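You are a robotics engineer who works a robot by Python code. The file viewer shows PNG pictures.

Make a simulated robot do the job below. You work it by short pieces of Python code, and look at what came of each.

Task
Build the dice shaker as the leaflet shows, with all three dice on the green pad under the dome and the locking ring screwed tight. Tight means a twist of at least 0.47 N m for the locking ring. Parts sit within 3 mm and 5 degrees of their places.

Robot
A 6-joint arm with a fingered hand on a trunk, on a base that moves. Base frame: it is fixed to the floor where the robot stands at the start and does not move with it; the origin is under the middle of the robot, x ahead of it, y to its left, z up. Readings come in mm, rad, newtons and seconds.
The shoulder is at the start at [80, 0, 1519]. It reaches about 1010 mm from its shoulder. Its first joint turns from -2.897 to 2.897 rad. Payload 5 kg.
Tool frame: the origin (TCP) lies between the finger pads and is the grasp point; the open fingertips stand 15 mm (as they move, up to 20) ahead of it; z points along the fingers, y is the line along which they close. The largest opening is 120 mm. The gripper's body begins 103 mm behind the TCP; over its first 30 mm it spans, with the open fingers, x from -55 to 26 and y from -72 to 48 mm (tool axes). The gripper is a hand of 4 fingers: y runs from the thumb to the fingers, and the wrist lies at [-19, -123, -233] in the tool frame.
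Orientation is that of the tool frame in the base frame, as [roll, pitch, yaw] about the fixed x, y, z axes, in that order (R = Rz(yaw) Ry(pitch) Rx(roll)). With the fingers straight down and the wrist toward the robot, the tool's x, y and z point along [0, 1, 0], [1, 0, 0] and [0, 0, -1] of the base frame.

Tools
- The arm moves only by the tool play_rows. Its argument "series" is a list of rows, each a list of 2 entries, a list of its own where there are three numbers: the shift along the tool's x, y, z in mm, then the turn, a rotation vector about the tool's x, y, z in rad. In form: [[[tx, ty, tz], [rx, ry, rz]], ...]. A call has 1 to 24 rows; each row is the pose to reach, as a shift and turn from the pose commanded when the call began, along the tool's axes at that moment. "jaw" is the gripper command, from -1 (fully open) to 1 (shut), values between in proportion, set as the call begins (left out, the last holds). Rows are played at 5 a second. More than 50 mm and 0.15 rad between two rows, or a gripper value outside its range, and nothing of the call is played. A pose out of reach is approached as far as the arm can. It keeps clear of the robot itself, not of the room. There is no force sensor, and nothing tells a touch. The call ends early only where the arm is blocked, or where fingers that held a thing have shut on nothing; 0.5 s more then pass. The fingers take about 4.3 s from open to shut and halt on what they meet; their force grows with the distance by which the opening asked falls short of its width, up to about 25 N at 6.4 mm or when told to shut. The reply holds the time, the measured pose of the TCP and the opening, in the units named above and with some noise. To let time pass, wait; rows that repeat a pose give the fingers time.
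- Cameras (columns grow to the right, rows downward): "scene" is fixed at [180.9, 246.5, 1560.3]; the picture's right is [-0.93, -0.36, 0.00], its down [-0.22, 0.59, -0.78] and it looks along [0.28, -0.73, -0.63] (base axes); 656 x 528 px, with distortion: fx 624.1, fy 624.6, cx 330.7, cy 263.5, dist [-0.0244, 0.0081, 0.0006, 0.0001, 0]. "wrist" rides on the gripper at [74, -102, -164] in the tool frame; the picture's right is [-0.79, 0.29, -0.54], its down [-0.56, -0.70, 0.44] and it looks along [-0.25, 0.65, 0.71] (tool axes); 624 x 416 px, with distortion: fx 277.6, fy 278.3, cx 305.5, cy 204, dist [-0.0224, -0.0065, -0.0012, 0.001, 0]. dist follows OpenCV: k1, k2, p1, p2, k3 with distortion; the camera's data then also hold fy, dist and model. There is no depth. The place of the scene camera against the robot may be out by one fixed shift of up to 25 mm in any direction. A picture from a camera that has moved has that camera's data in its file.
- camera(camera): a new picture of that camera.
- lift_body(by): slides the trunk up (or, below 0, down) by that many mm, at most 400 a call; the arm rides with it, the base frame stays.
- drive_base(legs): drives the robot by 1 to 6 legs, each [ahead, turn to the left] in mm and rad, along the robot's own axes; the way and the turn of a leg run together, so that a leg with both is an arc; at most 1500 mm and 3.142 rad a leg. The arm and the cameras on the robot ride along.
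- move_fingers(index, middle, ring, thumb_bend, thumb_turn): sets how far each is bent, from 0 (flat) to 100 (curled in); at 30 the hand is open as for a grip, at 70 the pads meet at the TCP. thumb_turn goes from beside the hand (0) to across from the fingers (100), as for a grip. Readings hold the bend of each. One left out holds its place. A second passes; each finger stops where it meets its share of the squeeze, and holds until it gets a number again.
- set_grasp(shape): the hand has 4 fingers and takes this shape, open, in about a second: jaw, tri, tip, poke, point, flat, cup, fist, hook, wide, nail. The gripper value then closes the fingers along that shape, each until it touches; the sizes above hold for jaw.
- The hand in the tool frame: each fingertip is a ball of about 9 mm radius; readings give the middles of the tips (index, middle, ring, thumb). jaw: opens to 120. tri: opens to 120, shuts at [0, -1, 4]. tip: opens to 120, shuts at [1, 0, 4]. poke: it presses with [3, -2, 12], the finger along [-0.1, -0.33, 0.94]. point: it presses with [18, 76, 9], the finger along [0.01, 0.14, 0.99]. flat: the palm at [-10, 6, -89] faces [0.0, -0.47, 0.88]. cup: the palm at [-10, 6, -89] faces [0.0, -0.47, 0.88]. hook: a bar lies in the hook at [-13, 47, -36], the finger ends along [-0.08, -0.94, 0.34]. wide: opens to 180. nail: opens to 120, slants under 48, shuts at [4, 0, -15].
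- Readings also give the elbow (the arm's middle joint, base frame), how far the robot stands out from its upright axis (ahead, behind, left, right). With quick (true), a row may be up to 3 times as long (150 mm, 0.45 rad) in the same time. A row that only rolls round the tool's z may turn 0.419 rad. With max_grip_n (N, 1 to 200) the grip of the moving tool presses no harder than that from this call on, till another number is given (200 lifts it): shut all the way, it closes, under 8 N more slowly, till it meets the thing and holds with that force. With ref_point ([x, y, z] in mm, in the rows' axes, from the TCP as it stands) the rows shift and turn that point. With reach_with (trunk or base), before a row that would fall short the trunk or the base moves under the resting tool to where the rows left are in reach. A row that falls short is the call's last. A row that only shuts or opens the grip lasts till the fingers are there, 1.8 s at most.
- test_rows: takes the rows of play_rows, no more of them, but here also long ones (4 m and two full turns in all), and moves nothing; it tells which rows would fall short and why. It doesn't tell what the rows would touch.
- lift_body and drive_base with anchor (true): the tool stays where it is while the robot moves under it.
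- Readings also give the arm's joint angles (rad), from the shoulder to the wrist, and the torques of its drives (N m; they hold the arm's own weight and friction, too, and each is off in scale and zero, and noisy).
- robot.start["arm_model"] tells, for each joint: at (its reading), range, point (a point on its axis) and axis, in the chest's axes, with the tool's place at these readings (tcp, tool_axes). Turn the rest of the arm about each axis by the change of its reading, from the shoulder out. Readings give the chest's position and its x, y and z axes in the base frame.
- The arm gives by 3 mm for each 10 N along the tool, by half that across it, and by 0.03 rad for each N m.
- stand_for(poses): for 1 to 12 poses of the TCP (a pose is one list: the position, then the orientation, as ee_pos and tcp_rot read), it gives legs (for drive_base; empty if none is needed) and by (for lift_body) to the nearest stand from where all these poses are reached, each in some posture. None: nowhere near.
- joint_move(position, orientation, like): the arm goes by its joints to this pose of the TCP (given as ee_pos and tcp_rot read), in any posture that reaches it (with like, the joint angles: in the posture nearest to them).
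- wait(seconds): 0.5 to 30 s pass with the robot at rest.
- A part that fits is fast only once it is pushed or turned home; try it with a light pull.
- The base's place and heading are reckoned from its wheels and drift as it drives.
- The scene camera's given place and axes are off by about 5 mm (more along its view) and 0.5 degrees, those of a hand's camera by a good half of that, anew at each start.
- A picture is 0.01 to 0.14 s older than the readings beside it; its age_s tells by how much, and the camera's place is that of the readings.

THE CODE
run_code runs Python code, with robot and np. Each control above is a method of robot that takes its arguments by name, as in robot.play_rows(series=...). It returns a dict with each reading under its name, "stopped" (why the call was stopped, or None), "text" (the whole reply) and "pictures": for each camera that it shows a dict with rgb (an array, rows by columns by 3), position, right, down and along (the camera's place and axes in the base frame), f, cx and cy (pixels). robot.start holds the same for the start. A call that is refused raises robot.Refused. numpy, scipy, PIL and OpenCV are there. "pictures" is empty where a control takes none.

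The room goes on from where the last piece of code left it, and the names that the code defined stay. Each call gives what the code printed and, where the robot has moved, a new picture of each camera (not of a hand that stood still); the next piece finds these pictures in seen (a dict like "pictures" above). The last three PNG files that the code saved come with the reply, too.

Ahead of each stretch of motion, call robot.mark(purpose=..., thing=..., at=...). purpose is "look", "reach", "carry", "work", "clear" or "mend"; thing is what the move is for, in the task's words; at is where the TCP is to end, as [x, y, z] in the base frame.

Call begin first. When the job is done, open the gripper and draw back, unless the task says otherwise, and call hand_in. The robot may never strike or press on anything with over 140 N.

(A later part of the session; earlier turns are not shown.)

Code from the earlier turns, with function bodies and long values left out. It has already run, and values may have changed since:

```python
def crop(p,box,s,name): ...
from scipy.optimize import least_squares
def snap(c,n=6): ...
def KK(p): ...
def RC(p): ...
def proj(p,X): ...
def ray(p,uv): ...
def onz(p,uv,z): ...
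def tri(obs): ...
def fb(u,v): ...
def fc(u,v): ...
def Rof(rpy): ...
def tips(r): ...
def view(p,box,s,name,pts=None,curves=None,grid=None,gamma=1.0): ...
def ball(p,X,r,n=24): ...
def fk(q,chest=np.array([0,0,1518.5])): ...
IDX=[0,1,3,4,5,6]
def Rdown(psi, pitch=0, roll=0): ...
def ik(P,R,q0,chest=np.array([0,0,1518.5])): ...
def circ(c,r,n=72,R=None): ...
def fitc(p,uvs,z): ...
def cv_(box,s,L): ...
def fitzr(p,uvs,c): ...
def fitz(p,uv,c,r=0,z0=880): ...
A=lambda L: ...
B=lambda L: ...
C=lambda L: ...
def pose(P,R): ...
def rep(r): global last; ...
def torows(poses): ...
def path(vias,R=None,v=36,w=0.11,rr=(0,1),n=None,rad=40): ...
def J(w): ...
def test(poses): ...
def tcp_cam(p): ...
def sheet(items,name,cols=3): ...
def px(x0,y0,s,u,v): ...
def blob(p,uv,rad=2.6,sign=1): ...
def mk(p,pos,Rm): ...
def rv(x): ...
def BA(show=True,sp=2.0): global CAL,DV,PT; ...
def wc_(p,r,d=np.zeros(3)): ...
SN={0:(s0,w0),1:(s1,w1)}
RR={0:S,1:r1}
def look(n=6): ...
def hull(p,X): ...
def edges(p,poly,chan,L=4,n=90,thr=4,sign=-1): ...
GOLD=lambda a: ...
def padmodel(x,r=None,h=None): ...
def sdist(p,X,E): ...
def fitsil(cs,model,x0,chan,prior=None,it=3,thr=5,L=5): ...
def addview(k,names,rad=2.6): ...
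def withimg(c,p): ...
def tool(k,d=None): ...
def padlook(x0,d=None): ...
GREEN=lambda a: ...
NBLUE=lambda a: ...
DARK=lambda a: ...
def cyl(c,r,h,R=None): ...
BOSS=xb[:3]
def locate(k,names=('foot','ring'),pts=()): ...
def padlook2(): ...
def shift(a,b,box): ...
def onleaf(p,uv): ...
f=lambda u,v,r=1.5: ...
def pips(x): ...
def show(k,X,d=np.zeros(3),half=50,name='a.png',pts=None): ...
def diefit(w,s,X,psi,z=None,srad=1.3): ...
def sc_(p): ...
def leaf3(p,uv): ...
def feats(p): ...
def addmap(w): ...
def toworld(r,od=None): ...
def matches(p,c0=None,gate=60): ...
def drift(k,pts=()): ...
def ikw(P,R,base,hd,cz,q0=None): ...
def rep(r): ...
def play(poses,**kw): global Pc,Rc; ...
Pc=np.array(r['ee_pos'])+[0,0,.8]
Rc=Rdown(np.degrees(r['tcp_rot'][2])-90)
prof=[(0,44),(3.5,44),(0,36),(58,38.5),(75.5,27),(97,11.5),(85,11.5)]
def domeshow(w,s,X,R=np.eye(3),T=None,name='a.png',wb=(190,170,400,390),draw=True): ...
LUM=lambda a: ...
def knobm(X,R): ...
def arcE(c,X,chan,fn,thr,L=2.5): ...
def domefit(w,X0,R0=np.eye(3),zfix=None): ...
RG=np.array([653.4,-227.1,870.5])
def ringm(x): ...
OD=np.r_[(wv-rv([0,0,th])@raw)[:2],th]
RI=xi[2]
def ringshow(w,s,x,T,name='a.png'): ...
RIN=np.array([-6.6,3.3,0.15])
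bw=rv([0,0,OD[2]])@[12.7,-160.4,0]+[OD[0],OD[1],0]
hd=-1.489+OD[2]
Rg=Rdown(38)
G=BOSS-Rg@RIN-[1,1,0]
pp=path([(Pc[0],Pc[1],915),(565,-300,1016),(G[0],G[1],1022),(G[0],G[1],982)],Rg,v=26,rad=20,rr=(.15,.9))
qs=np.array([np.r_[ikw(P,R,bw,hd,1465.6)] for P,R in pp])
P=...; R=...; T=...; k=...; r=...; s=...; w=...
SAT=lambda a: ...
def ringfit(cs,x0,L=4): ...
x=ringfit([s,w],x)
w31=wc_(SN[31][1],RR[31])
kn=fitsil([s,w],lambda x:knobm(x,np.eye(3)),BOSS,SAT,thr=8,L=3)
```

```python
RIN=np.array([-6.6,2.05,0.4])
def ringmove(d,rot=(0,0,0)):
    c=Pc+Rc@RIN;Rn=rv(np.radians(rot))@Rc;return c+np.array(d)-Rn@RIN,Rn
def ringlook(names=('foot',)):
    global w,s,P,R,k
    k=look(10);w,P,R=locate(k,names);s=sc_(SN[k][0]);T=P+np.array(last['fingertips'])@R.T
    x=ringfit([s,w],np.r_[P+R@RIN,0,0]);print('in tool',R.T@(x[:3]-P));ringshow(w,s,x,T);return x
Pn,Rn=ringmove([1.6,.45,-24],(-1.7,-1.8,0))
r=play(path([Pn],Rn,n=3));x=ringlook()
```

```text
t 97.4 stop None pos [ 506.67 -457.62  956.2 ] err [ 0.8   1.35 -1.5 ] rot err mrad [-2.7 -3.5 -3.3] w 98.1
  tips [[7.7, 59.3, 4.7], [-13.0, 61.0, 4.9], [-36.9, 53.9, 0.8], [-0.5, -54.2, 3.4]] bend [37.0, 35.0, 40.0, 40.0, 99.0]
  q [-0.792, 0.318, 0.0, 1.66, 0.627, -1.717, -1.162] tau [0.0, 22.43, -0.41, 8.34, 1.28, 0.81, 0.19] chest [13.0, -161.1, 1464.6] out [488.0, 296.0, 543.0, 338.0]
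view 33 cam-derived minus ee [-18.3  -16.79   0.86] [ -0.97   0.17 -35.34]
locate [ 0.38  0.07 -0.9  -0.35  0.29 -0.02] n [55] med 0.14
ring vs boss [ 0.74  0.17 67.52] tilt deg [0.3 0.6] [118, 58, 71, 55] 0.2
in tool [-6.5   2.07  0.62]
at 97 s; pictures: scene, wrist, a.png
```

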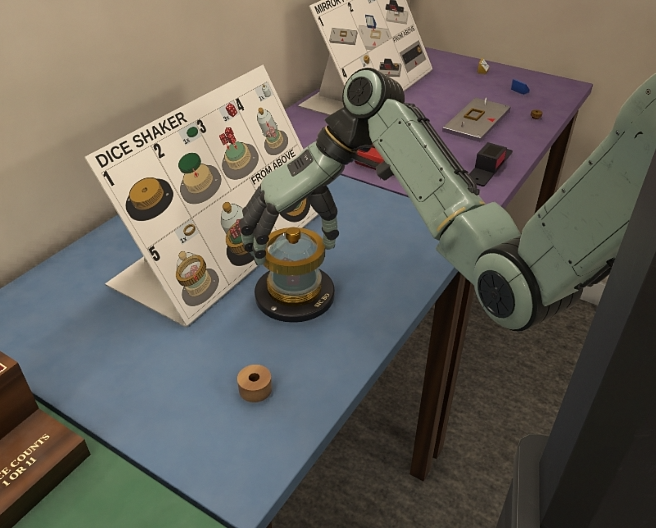

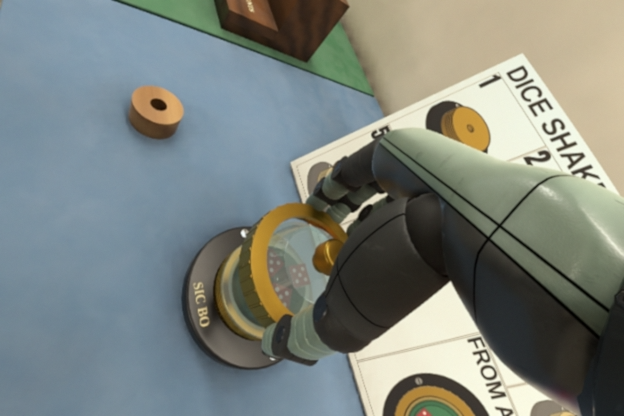

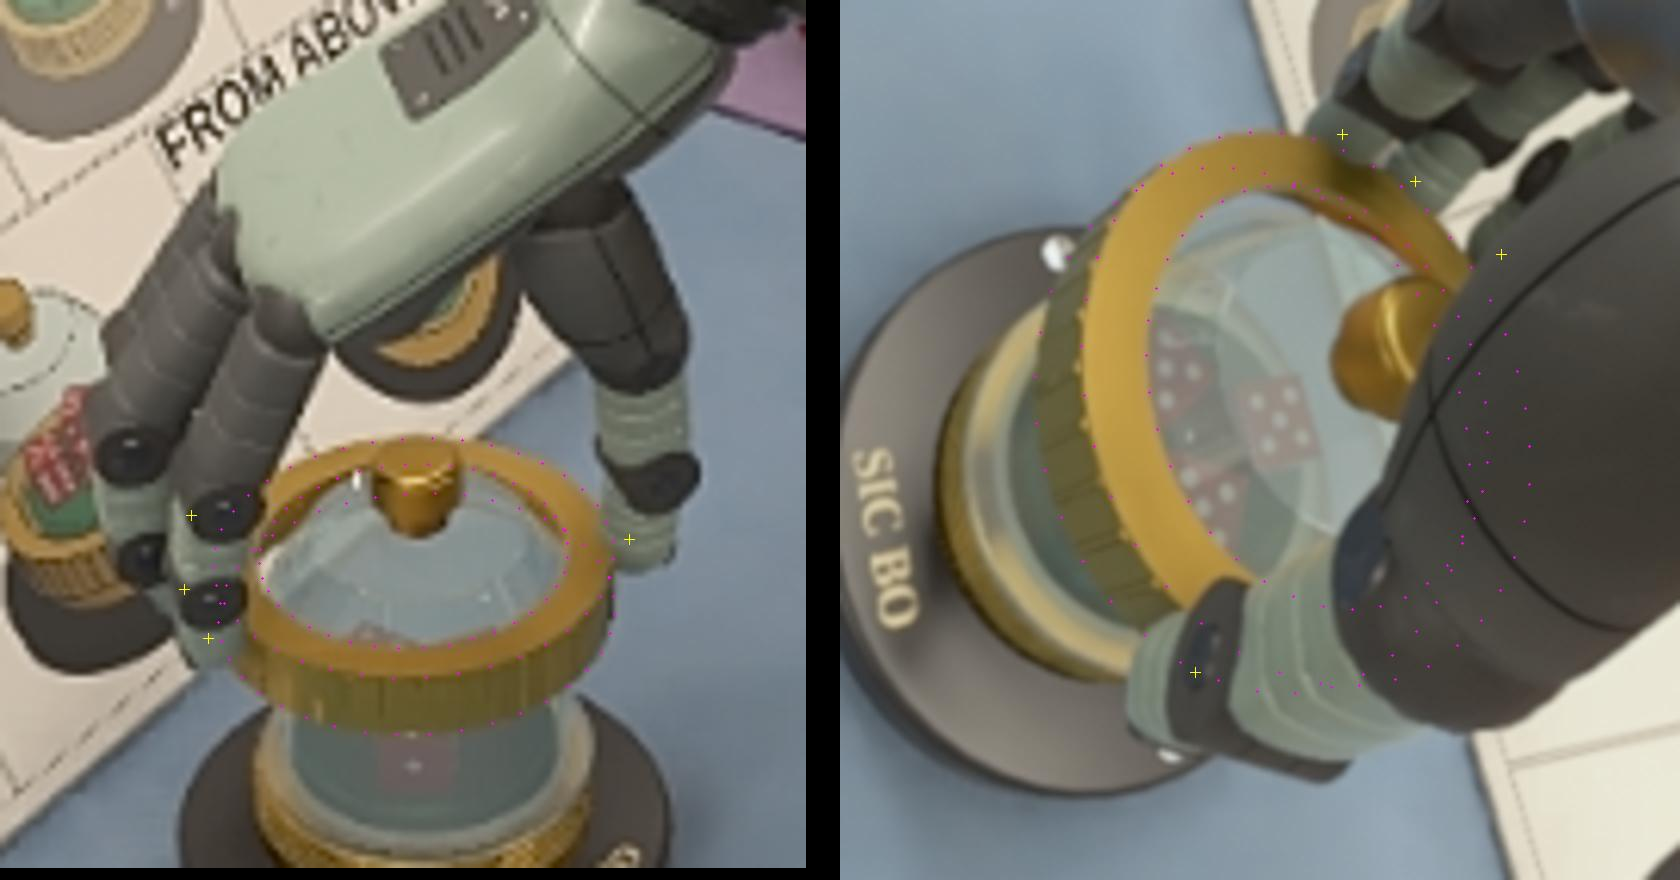

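```python
P1,Rn=ringmove([-.6,-.15,-4],(-.2,-.4,0))
r=play([(P1+[0,0,-d],Rn) for d in(0,5,11,19,28,36,40)]);x=ringlook()
```

```text
t 99.2 stop None pos [ 507.45 -457.    911.2 ] err [ 2.18  2.12 -2.45] rot err mrad [-2.1 -2.6 -4.2] w 96.6
  tips [[7.7, 59.3, 4.7], [-14.4, 60.6, 5.5], [-35.4, 55.0, 0.0], [0.9, -55.1, 3.7]] bend [37.0, 35.0, 40.0, 41.0, 98.0]
  q [-0.794, 0.29, 0.0, 1.566, 0.621, -1.611, -1.237] tau [-0.28, 22.09, -0.63, 8.73, 1.34, 0.88, 0.19] chest [13.1, -161.2, 1464.6] out [488.0, 296.0, 544.0, 338.0]
view 34 cam-derived minus ee [-17.39 -17.49   0.81] [ -0.92   0.51 -34.4 ]
locate [ 0.66 -0.08  0.3  -0.26 -0.34 -0.04] n [55] med 0.13
ring vs boss [ 2.25  0.82 23.67] tilt deg [1.16 1.45] [27, 20, 68, 53] 0.18
in tool [-6.62  2.55  0.74]
at 99 s; pictures: scene, wrist, a.png
```

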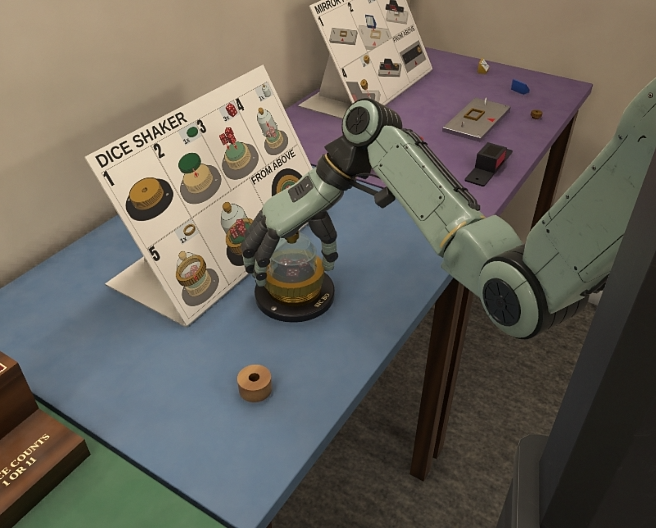

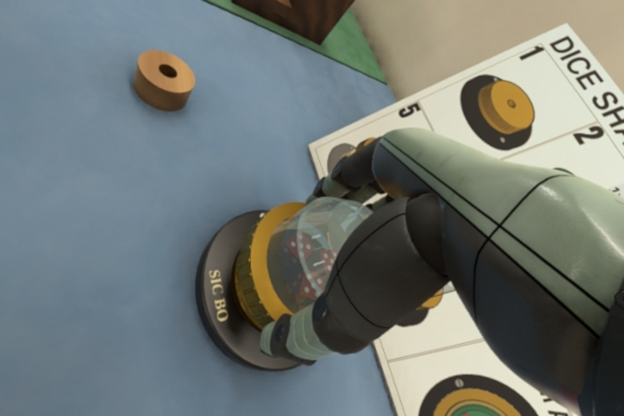

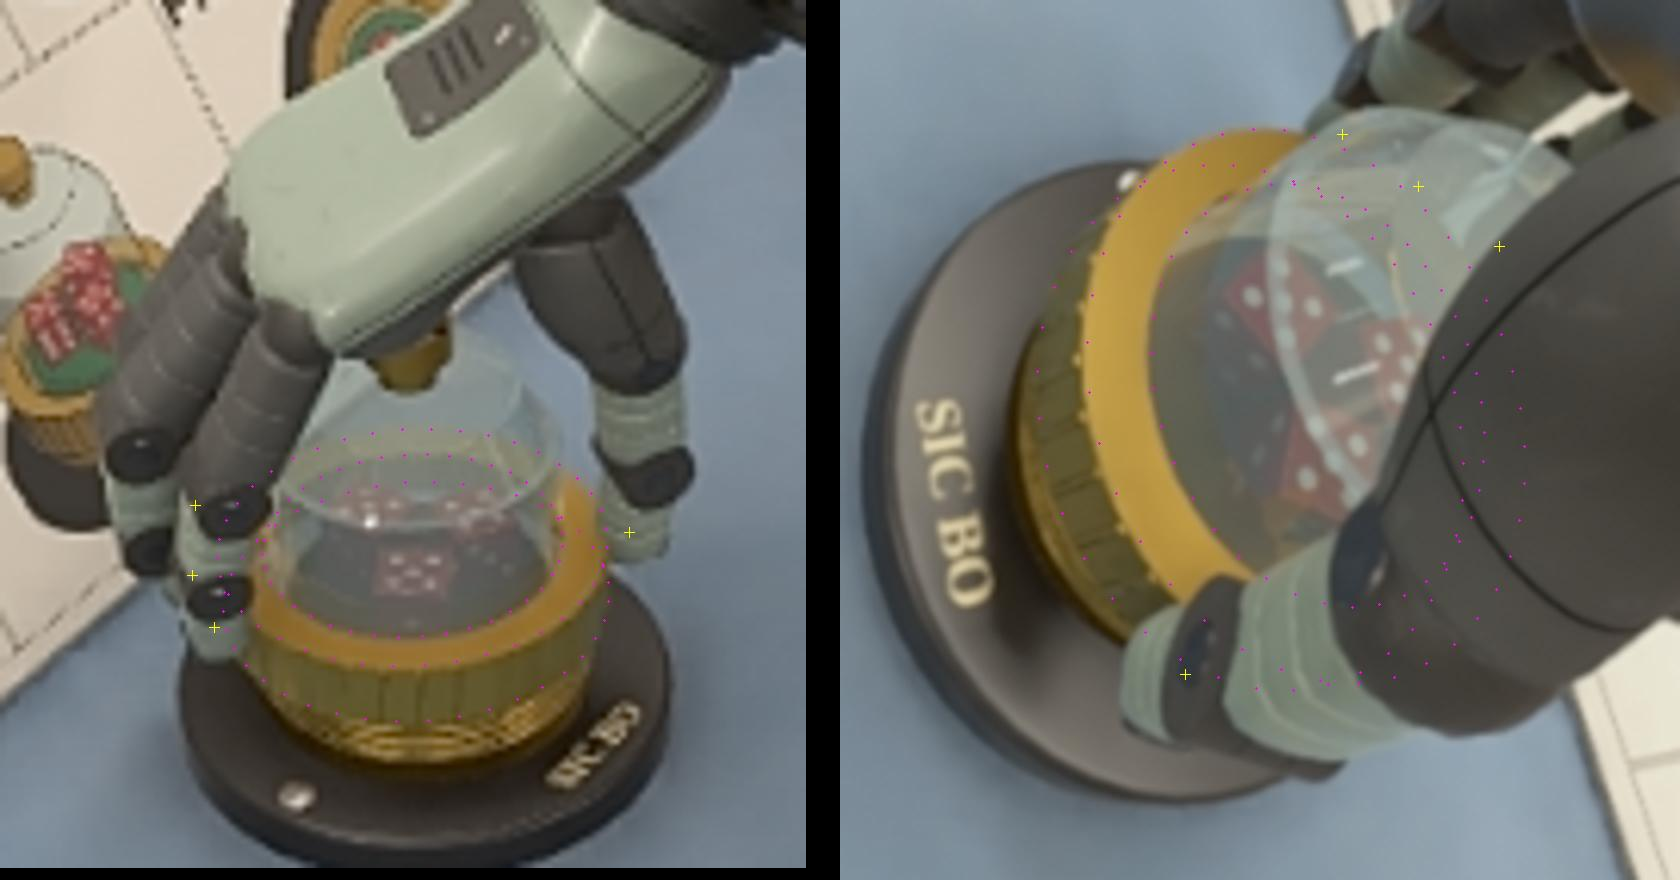

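```python
RED=lambda a:a[...,0]-.6*a[...,2]
RO=50.6
def ringfit(cs,x0,L=3.5,free=False,tp=0.):
    x=np.r_[x0[:5],RO,RI] if free else np.array(x0[:5],float)
    Rm=lambda x:rv(np.r_[x[3:5],0])
    outer=lambda x:circ(x[:3],x[5] if free else RO,160,Rm(x));inner=lambda x:circ(x[:3],x[6] if free else RI,160,Rm(x))
    def near(c,E,lim):
        if not len(E):return E
        v=(c['position']-x[:3])[:2];v/=np.linalg.norm(v)
        return E[[((onz(c,q,x[2])-x[:3])[:2]@v)>lim for q in E]]
    for j in range(3):
        l=L if j==0 else 1.8
        Es=[(c,outer,near(c,edges(c,hull(c,outer(x))[0],RED,L=l,thr=12,n=160),-28)) for c in cs]+[(c,inner,near(c,edges(c,hull(c,inner(x))[0],lambda a:-RED(a),L=l,thr=12,n=160),5)) for c in cs]
        o=least_squares(lambda x:np.concatenate([sdist(c,m(x),E) for c,m,E in Es if len(E)]+[x[3:5]*tp]*10),x,loss='cauchy',f_scale=1 if j==0 else .3,x_scale='jac');x=o.x
    print('ring vs boss',x[:3]-BOSS,'tilt deg',np.degrees(x[3:5]),x[5:],[len(e[2]) for e in Es],np.median(np.abs(o.fun)).round(2));return x
y=ringfit([w31,sc_(SN[31][0])],np.array([657.3,-226.4,870.5,0,0]),free=True);RO,RI=y[5:]
w33,P33,R33=locate(33,('foot',));y=ringfit([w33,sc_(SN[33][0])],np.r_[P33+R33@RIN,0,0])
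x=ringfit([s,w],x)
print('knob shift',shift(SN[32][0],SN[33][0],(287,232,299,243)))
sheet([(SN[kk][0],(260,215,330,305),8,dict(gamma=.75,curves=[proj(s,circ(BOSS+[0,0,z],r_,30)) for z,r_ in prof[3:]])) for kk in (32,34)],'a.png',2)
```

```text
ring vs boss [145.56 236.45 -18.82] tilt deg [ 2.81 -0.45] [50.66 38.54] [68, 70, 60, 70] 0.1
locate [ 0.38  0.07 -0.9  -0.35  0.29 -0.02] n [55] med 0.14
ring vs boss [-0.02  1.07 65.68] tilt deg [3.   2.09] [] [69, 87, 61, 76] 0.13
ring vs boss [ 1.59  2.12 21.58] tilt deg [3.26 1.3 ] [] [82, 66, 74, 61] 0.13
knob shift [0.09 0.13]
at 99 s; pictures: a.png
```

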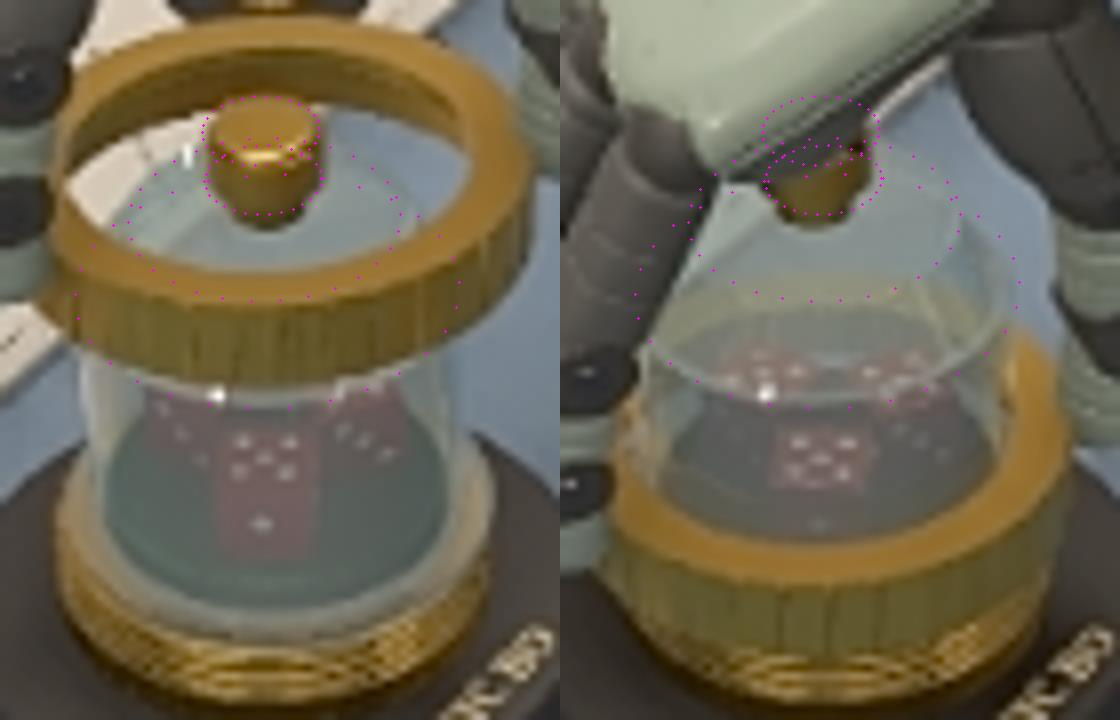

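```python
y=ringfit([w31,sc_(SN[31][0])],np.array([657.3,-226.4,870.5,0,0]),free=True,tp=300);RO,RI=y[5:]
def ringlook(names=('foot',),x0=None,tp=300):
    global w,s,P,R,k
    k=look(10);w,P,R=locate(k,names);s=sc_(SN[k][0]);T=P+np.array(last['fingertips'])@R.T
    x=ringfit([s,w],np.r_[P+R@RIN if x0 is None else x0,0,0],tp=tp);print('in tool',R.T@(x[:3]-P),'by hand',P+R@RIN-BOSS);ringshow(w,s,x,T);return x
ringfit([w33,sc_(SN[33][0])],np.r_[P33+R33@RIN,0,0],tp=300);ringfit([s,w],np.r_[P+R@RIN,0,0],tp=300)
r=play([(Pc+[-2.2,-1.0,-.5],Rc),(Pc+[-2.3,-1.0,-1.5],Rc)]);x=ringlook()
```

```text
ring vs boss [145.42 235.34 -16.98] tilt deg [ 0. -0.] [51.58 39.6 ] [67, 69, 59, 67] 0.13
ring vs boss [ 0.55  0.03 68.13] tilt deg [0.01 0.  ] [] [68, 80, 60, 76] 0.18
ring vs boss [ 1.89  1.01 23.97] tilt deg [ 0.01 -0.  ] [] [80, 65, 72, 60] 0.15
t 100.1 stop None pos [ 504.4  -458.41  908.9 ] err [ 1.43  1.71 -3.25] rot err mrad [-2.1 -2.6 -4.2] w 96.8
  tips [[7.7, 59.3, 4.7], [-14.4, 60.6, 5.5], [-35.4, 55.0, 0.0], [0.9, -55.1, 3.7]] bend [37.0, 35.0, 40.0, 41.0, 98.0]
  q [-0.787, 0.283, 0.0, 1.571, 0.623, -1.611, -1.243] tau [-0.16, 22.28, -0.44, 8.65, 1.29, 0.62, 0.26] chest [13.0, -161.1, 1464.6] out [488.0, 296.0, 541.0, 338.0]
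view 35 cam-derived minus ee [-18.26 -16.69   1.34] [ -1.44  -1.26 -34.61]
locate [0.71 0.58 0.48 0.13 0.33 0.03] n [53] med 0.11
ring vs boss [-1.28  0.28 22.17] tilt deg [0.01 0.  ] [] [79, 65, 73, 60] 0.14
in tool [-6.17  2.25  0.09] by hand [-1.17 -0.2  21.87]
at 100 s; pictures: scene, wrist, a.png
```

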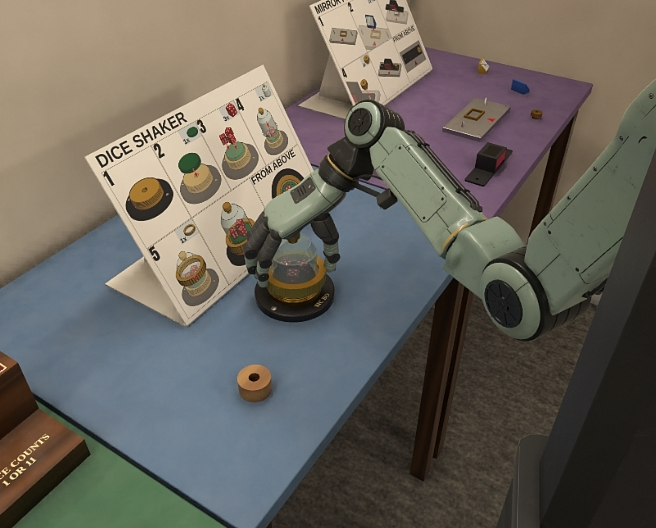

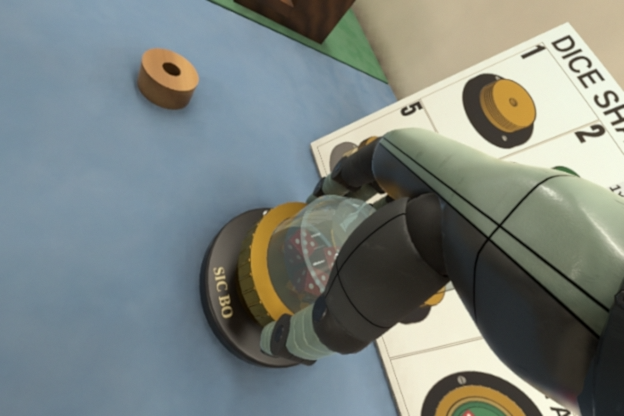

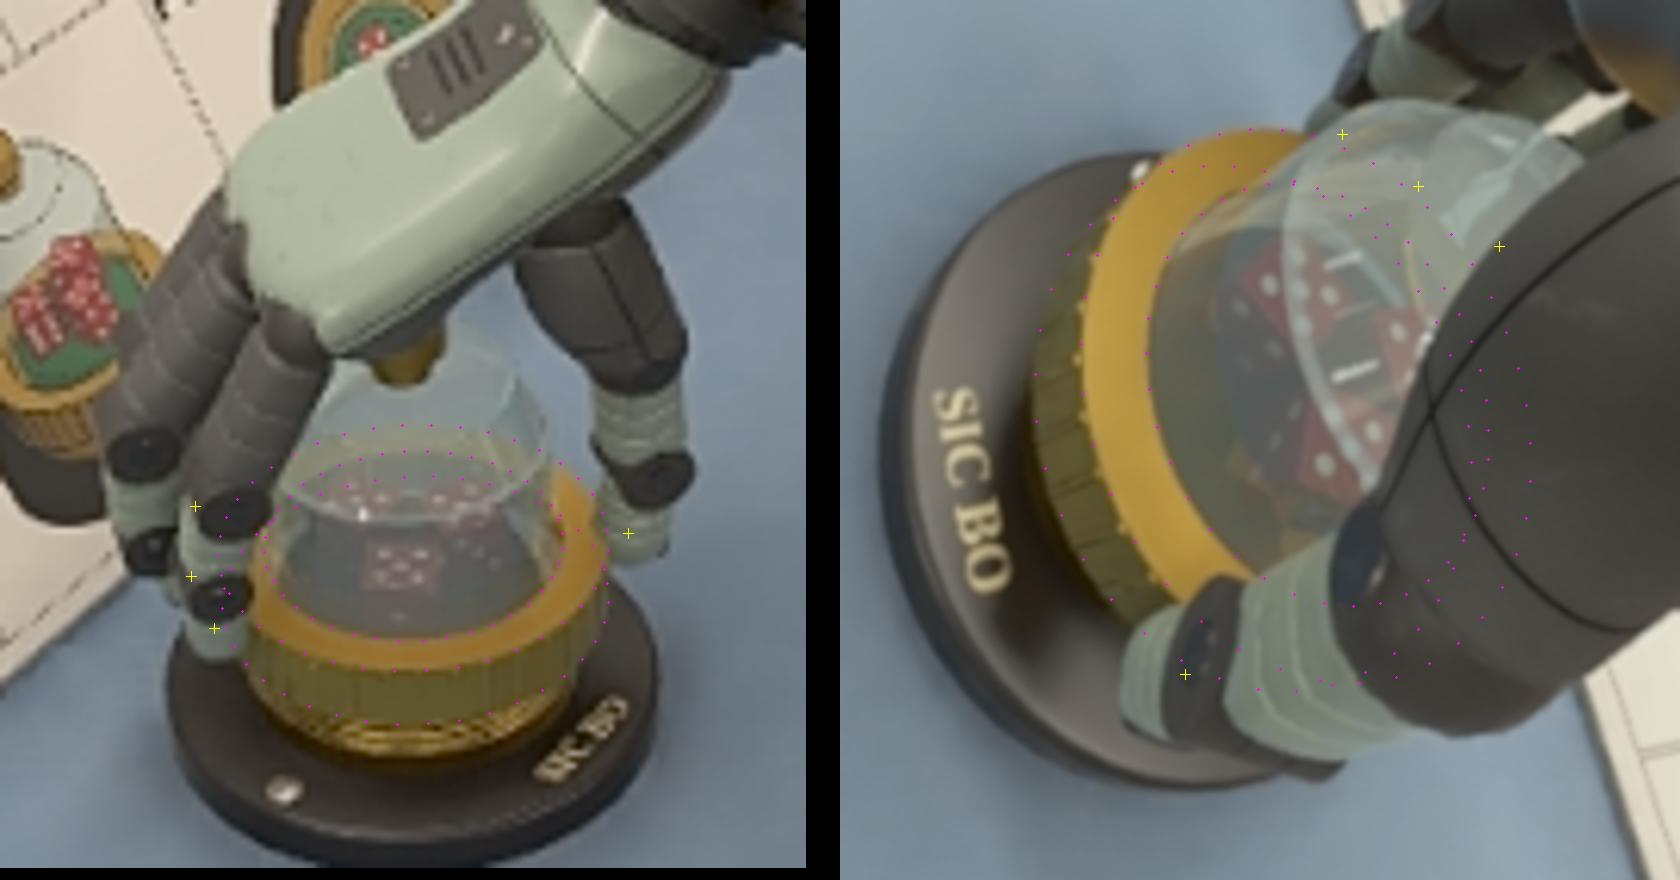

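```python
r=play([(Pc+[0.9,-.2,-.5],Rc),(Pc+[0.9,-.2,-3.5],Rc),(Pc+[0.9,-.2,-7],Rc)]);x=ringlook()
```

```text
t 101.0 stop None pos [ 505.6  -458.47  904.6 ] err [ 1.73  1.85 -0.55] rot err mrad [-4.5  0.6 -0.4] w 99.4
  tips [[7.7, 59.3, 4.7], [-14.4, 60.6, 5.5], [-35.4, 55.0, 0.0], [-0.3, -54.4, 3.6]] bend [36.0, 35.0, 40.0, 40.0, 99.0]
  q [-0.791, 0.284, 0.0, 1.553, 0.62, -1.6, -1.251] tau [-0.05, 21.39, -0.55, 8.87, 1.13, 0.96, 0.24] chest [13.3, -158.6, 1464.4] out [488.0, 296.0, 542.0, 338.0]
view 36 cam-derived minus ee [-18.11 -18.11   0.1 ] [ -0.29  -0.35 -37.55]
locate [ 0.57  0.51  0.07  0.23 -0.05 -0.01] n [52] med 0.1
ring vs boss [ 0.27  0.37 16.75] tilt deg [0. 0.] [] [82, 65, 74, 60] 0.09
in tool [-6.27  2.75  0.79] by hand [-0.09 -0.32 17.15]
at 101 s; pictures: scene, wrist, a.png
```

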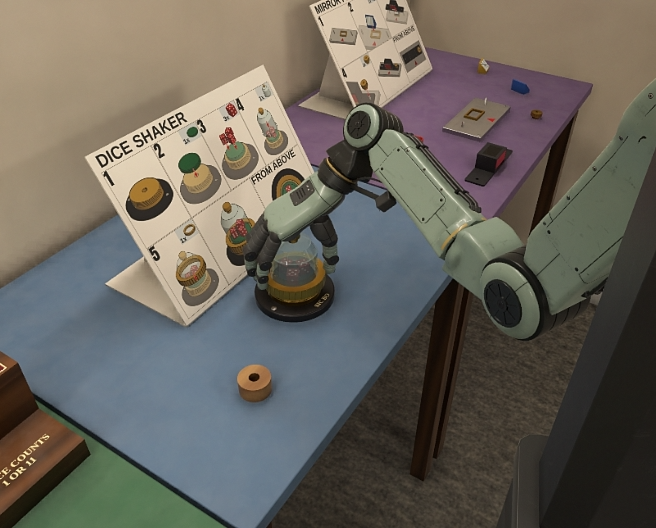

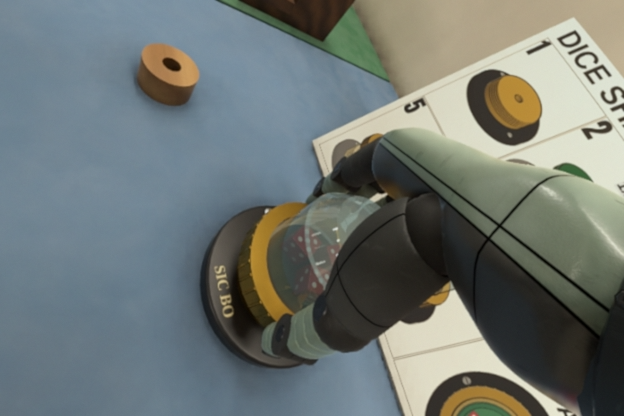

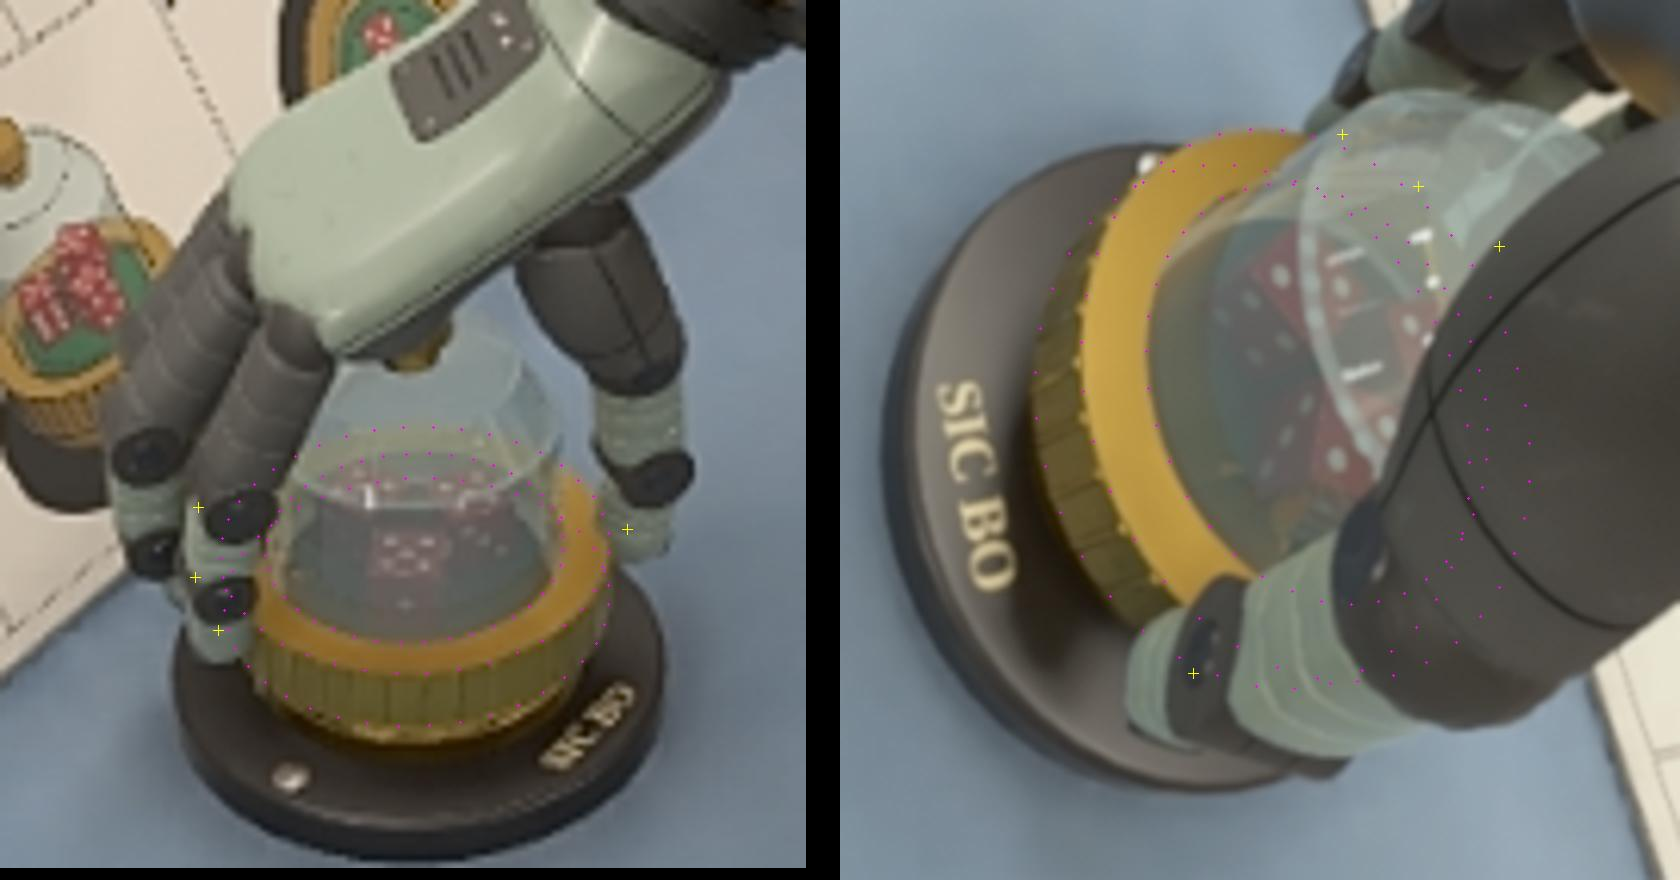

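```python
r=play([(Pc+[0,0,-1.5],Rc),(Pc+[0,0,-3],Rc)]);x=ringlook()
```

```text
t 101.7 stop None pos [ 506.09 -458.25  903.1 ] err [2.22 2.07 0.95] rot err mrad [-3.5 -2.4 -0.2] w 99.3
  tips [[7.7, 59.3, 4.7], [-14.4, 60.6, 5.5], [-35.4, 55.0, 0.0], [-0.3, -54.4, 3.6]] bend [36.0, 35.0, 40.0, 40.0, 99.0]
  q [-0.789, 0.283, 0.0, 1.553, 0.62, -1.595, -1.253] tau [1.27, 17.59, -0.7, 6.97, 0.19, 0.53, 0.09] chest [12.9, -158.5, 1464.5] out [488.0, 296.0, 542.0, 338.0]
view 37 cam-derived minus ee [-17.83 -18.27   1.97] [ -4.45  -2.37 -39.42]
locate [-0.08  0.09  1.12 -0.19 -0.31  0.03] n [53] med 0.12
ring vs boss [ 0.26  0.12 16.54] tilt deg [0. 0.] [] [82, 67, 74, 60] 0.11
in tool [-6.41  2.84  0.58] by hand [-0.25 -0.51 16.72]
at 102 s; pictures: scene, wrist, a.png
```

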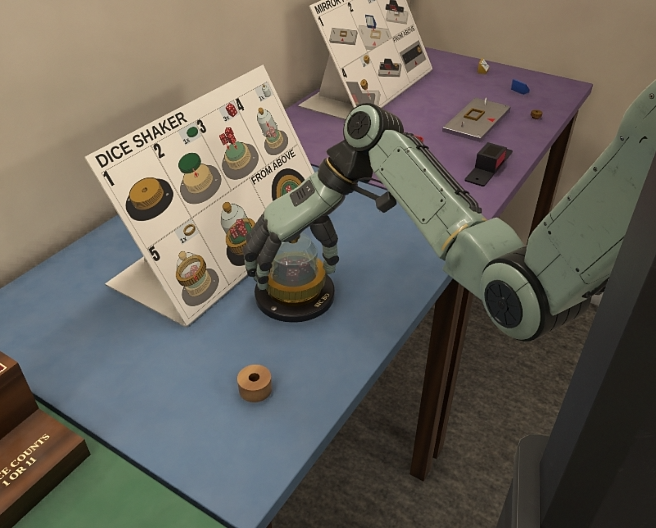

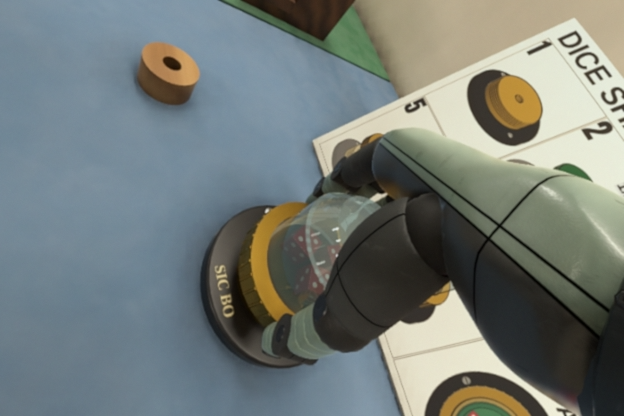

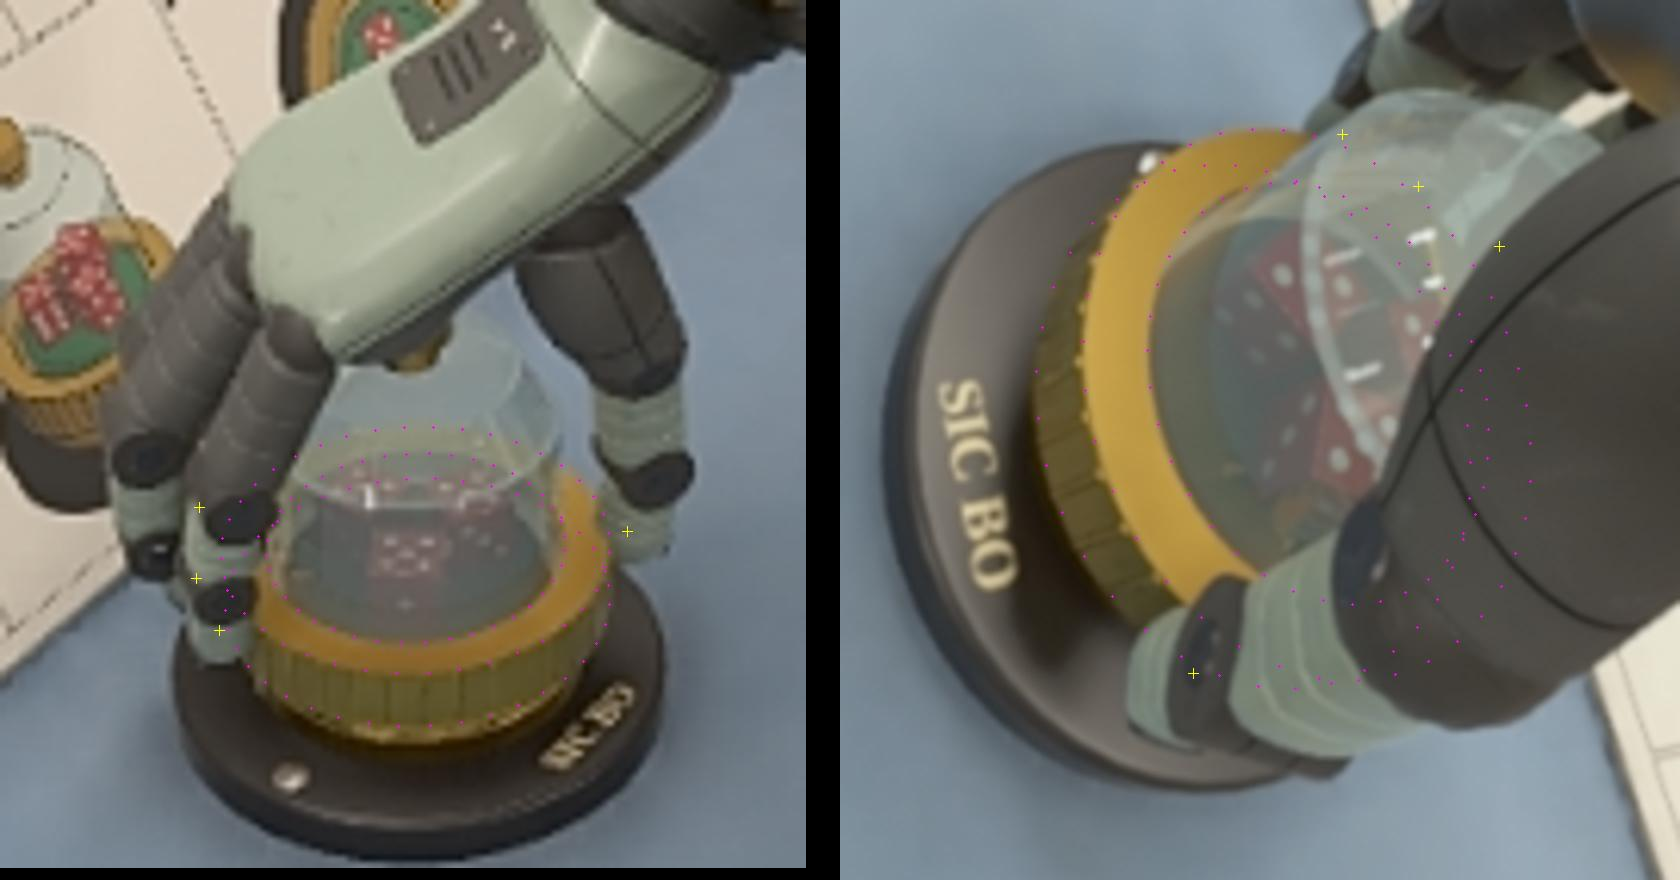

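```python
def jac(r,ref):
    P,R,pts,ax=fk(r['joint angles']);c=P+R@ref
    return np.array([np.r_[R.T@np.cross(ax[i],c-pts[i])/1000,R.T@ax[i]] for i in IDX])
free=np.mean([RR[i]['joint torques'] for i in(34,35)],0)[IDX]
for kk in(36,37):
    A_=jac(RR[kk],RIN);dt=np.array(RR[kk]['joint torques'])[IDX]-free;print(kk,dt,np.linalg.solve(A_,-dt))
    for n_,ref in(('ring',RIN+[0,0,16]),('knob',[-3,13,-80]),('thenar',[0,-30,-55]),('finger',[-10,38,-45])):
        Wt=1/np.array([.3,.5,.3,.1,.1,.04]);B_=jac(RR[kk],np.array(ref))[:,:3]*Wt[:,None];F=np.linalg.lstsq(B_,-dt*Wt,rcond=None);print('  ',n_,F[0],F[1])
for a,b in((33,34),(34,35),(35,36),(36,37)):
    print(a,b,'ring in wrist',shift(SN[a][1],SN[b][1],(245,235,264,310)),'thumb',shift(SN[a][1],SN[b][1],(265,320,330,355)),'index',shift(SN[a][1],SN[b][1],(325,165,365,192)),'dome in scene',shift(SN[a][0],SN[b][0],(283,252,312,266)) if a>33 else '')
sheet([(SN[kk][1],(230,150,420,370),3,dict(gamma=.6)) for kk in(35,36,37)]+[(SN[kk][0],(245,205,345,310),5.7,dict(gamma=.6)) for kk in(35,36,37)],'a.png',3)
```

```text
36 [ 0.17 -0.8   0.18 -0.19  0.21  0.01] [-2.38  0.58 -0.2   0.05  0.75 -0.47]
   ring [ 0.58  0.03 -0.79] [5.95]
   knob [ 0.94 -0.11 -0.93] [4.76]
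   thenar [ 0.72  0.04 -0.86] [6.47]
   finger [ 0.84 -0.12 -0.87] [4.41]
37 [ 1.49 -4.6  -1.72 -1.12 -0.22 -0.14] [-4.76  4.21 -5.35  0.51  1.24 -0.63]
   ring [ 0.35  2.03 -6.02] [16.94]
   knob [-0.06  2.83 -5.87] [12.93]
   thenar [ 0.05  3.13 -6.44] [10.03]
   finger [ 0.01  2.31 -5.31] [21.61]
33 34 ring in wrist [-0.26 -1.13] thumb [-1.31 -0.48] index [-0.08 -0.14] dome in scene 
34 35 ring in wrist [ 0.05 -0.28] thumb [ 0.03 -0.02] index [ 1.22 -0.94] dome in scene [0.56 0.25]
35 36 ring in wrist [-0.07  0.2 ] thumb [ 1.19 -0.12] index [ 0.99 -0.35] dome in scene [ 0.1  -0.05]
36 37 ring in wrist [ 0.34 -0.22] thumb [0.18 0.09] index [ 0.18 -0.05] dome in scene [0.   0.01]
at 102 s; pictures: a.png
```

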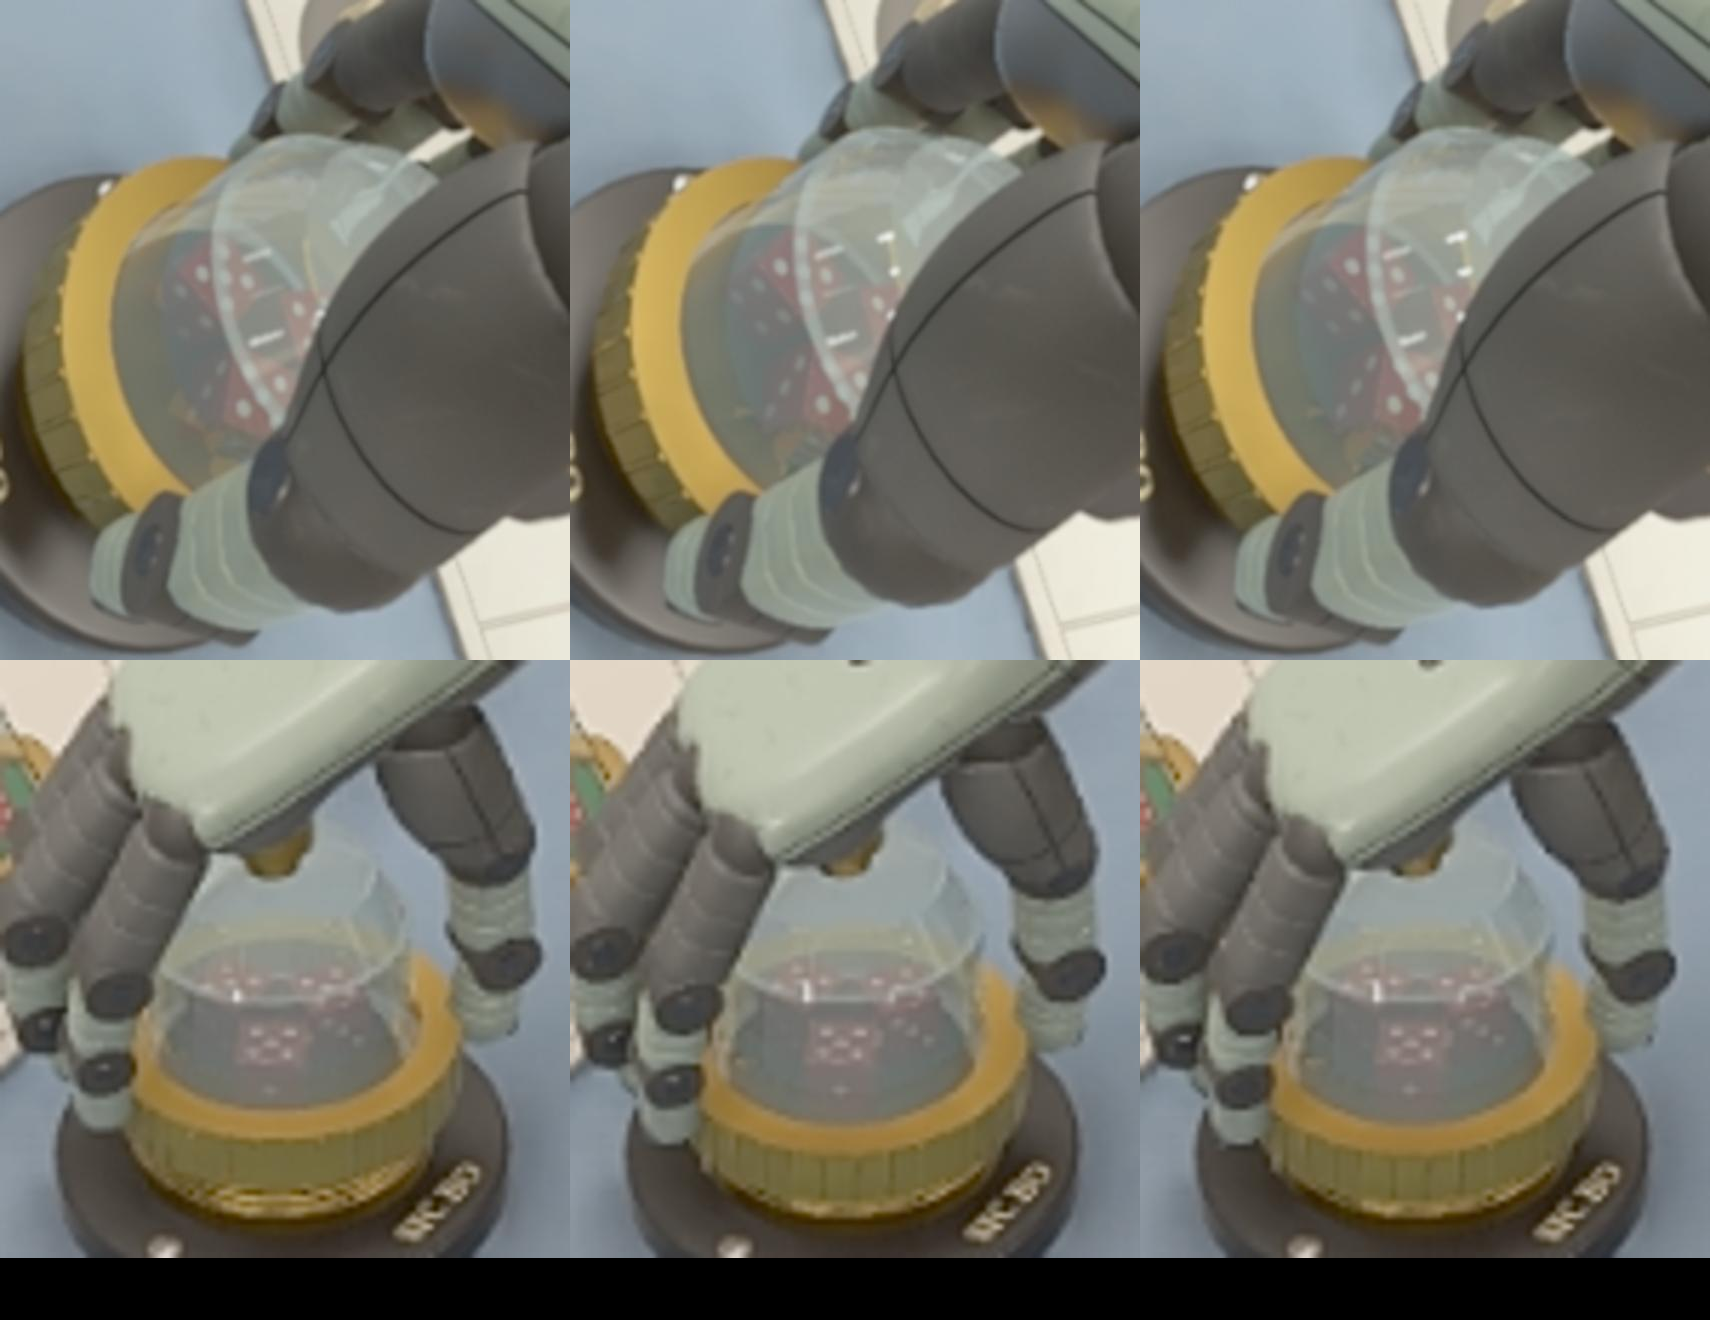

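```python
RIN=np.array([-6.4,2.8,0.6])
def turn(deg,dz=0,step=7.5,dxy=(0,0),**kw):
    n=int(np.ceil(abs(deg)/step));return play([ringmove([dxy[0]*i/n,dxy[1]*i/n,dz*i/n],(0,0,deg*i/n)) for i in range(1,n+1)],**kw)
def psi(): return np.degrees(np.arctan2(Rc[1,1],Rc[0,1]))
robot.mark(purpose='work',thing='locking ring',at=[512,-461.6,902])
r=turn(-50,0.3,step=6.3);print(psi());x=ringlook()
```

```text
t 103.6 stop None pos [ 510.36 -454.58  903.3 ] err [1.73 2.21 0.85] rot err mrad [0.  1.3 3.4] w 99.2
  tips [[7.7, 59.3, 4.7], [-14.4, 60.6, 5.5], [-35.4, 55.0, 0.0], [1.3, -55.4, 3.9]] bend [36.0, 35.0, 40.0, 39.0, 98.0]
  q [-0.951, 0.096, 0.0, 1.801, 0.15, -1.26, -0.316] tau [0.44, 13.85, -0.61, 7.47, -0.23, 1.1, 0.21] chest [12.9, -158.3, 1464.4] out [420.0, 296.0, 541.0, 338.0]
-11.988762130531109
view 38 cam-derived minus ee [-14.65 -17.6    0.16] [  1.14  -0.58 -34.83]
locate [ 0.29 -0.67  0.48  0.21 -0.07 -0.03] n [50] med 0.09
ring vs boss [ 0.53 -0.16 15.82] tilt deg [ 0. -0.] [] [50, 65, 60, 60] 0.12
in tool [-5.96  3.1   0.8 ] by hand [ 0.14 -0.51 16.05]
at 104 s; pictures: scene, wrist, a.png
```

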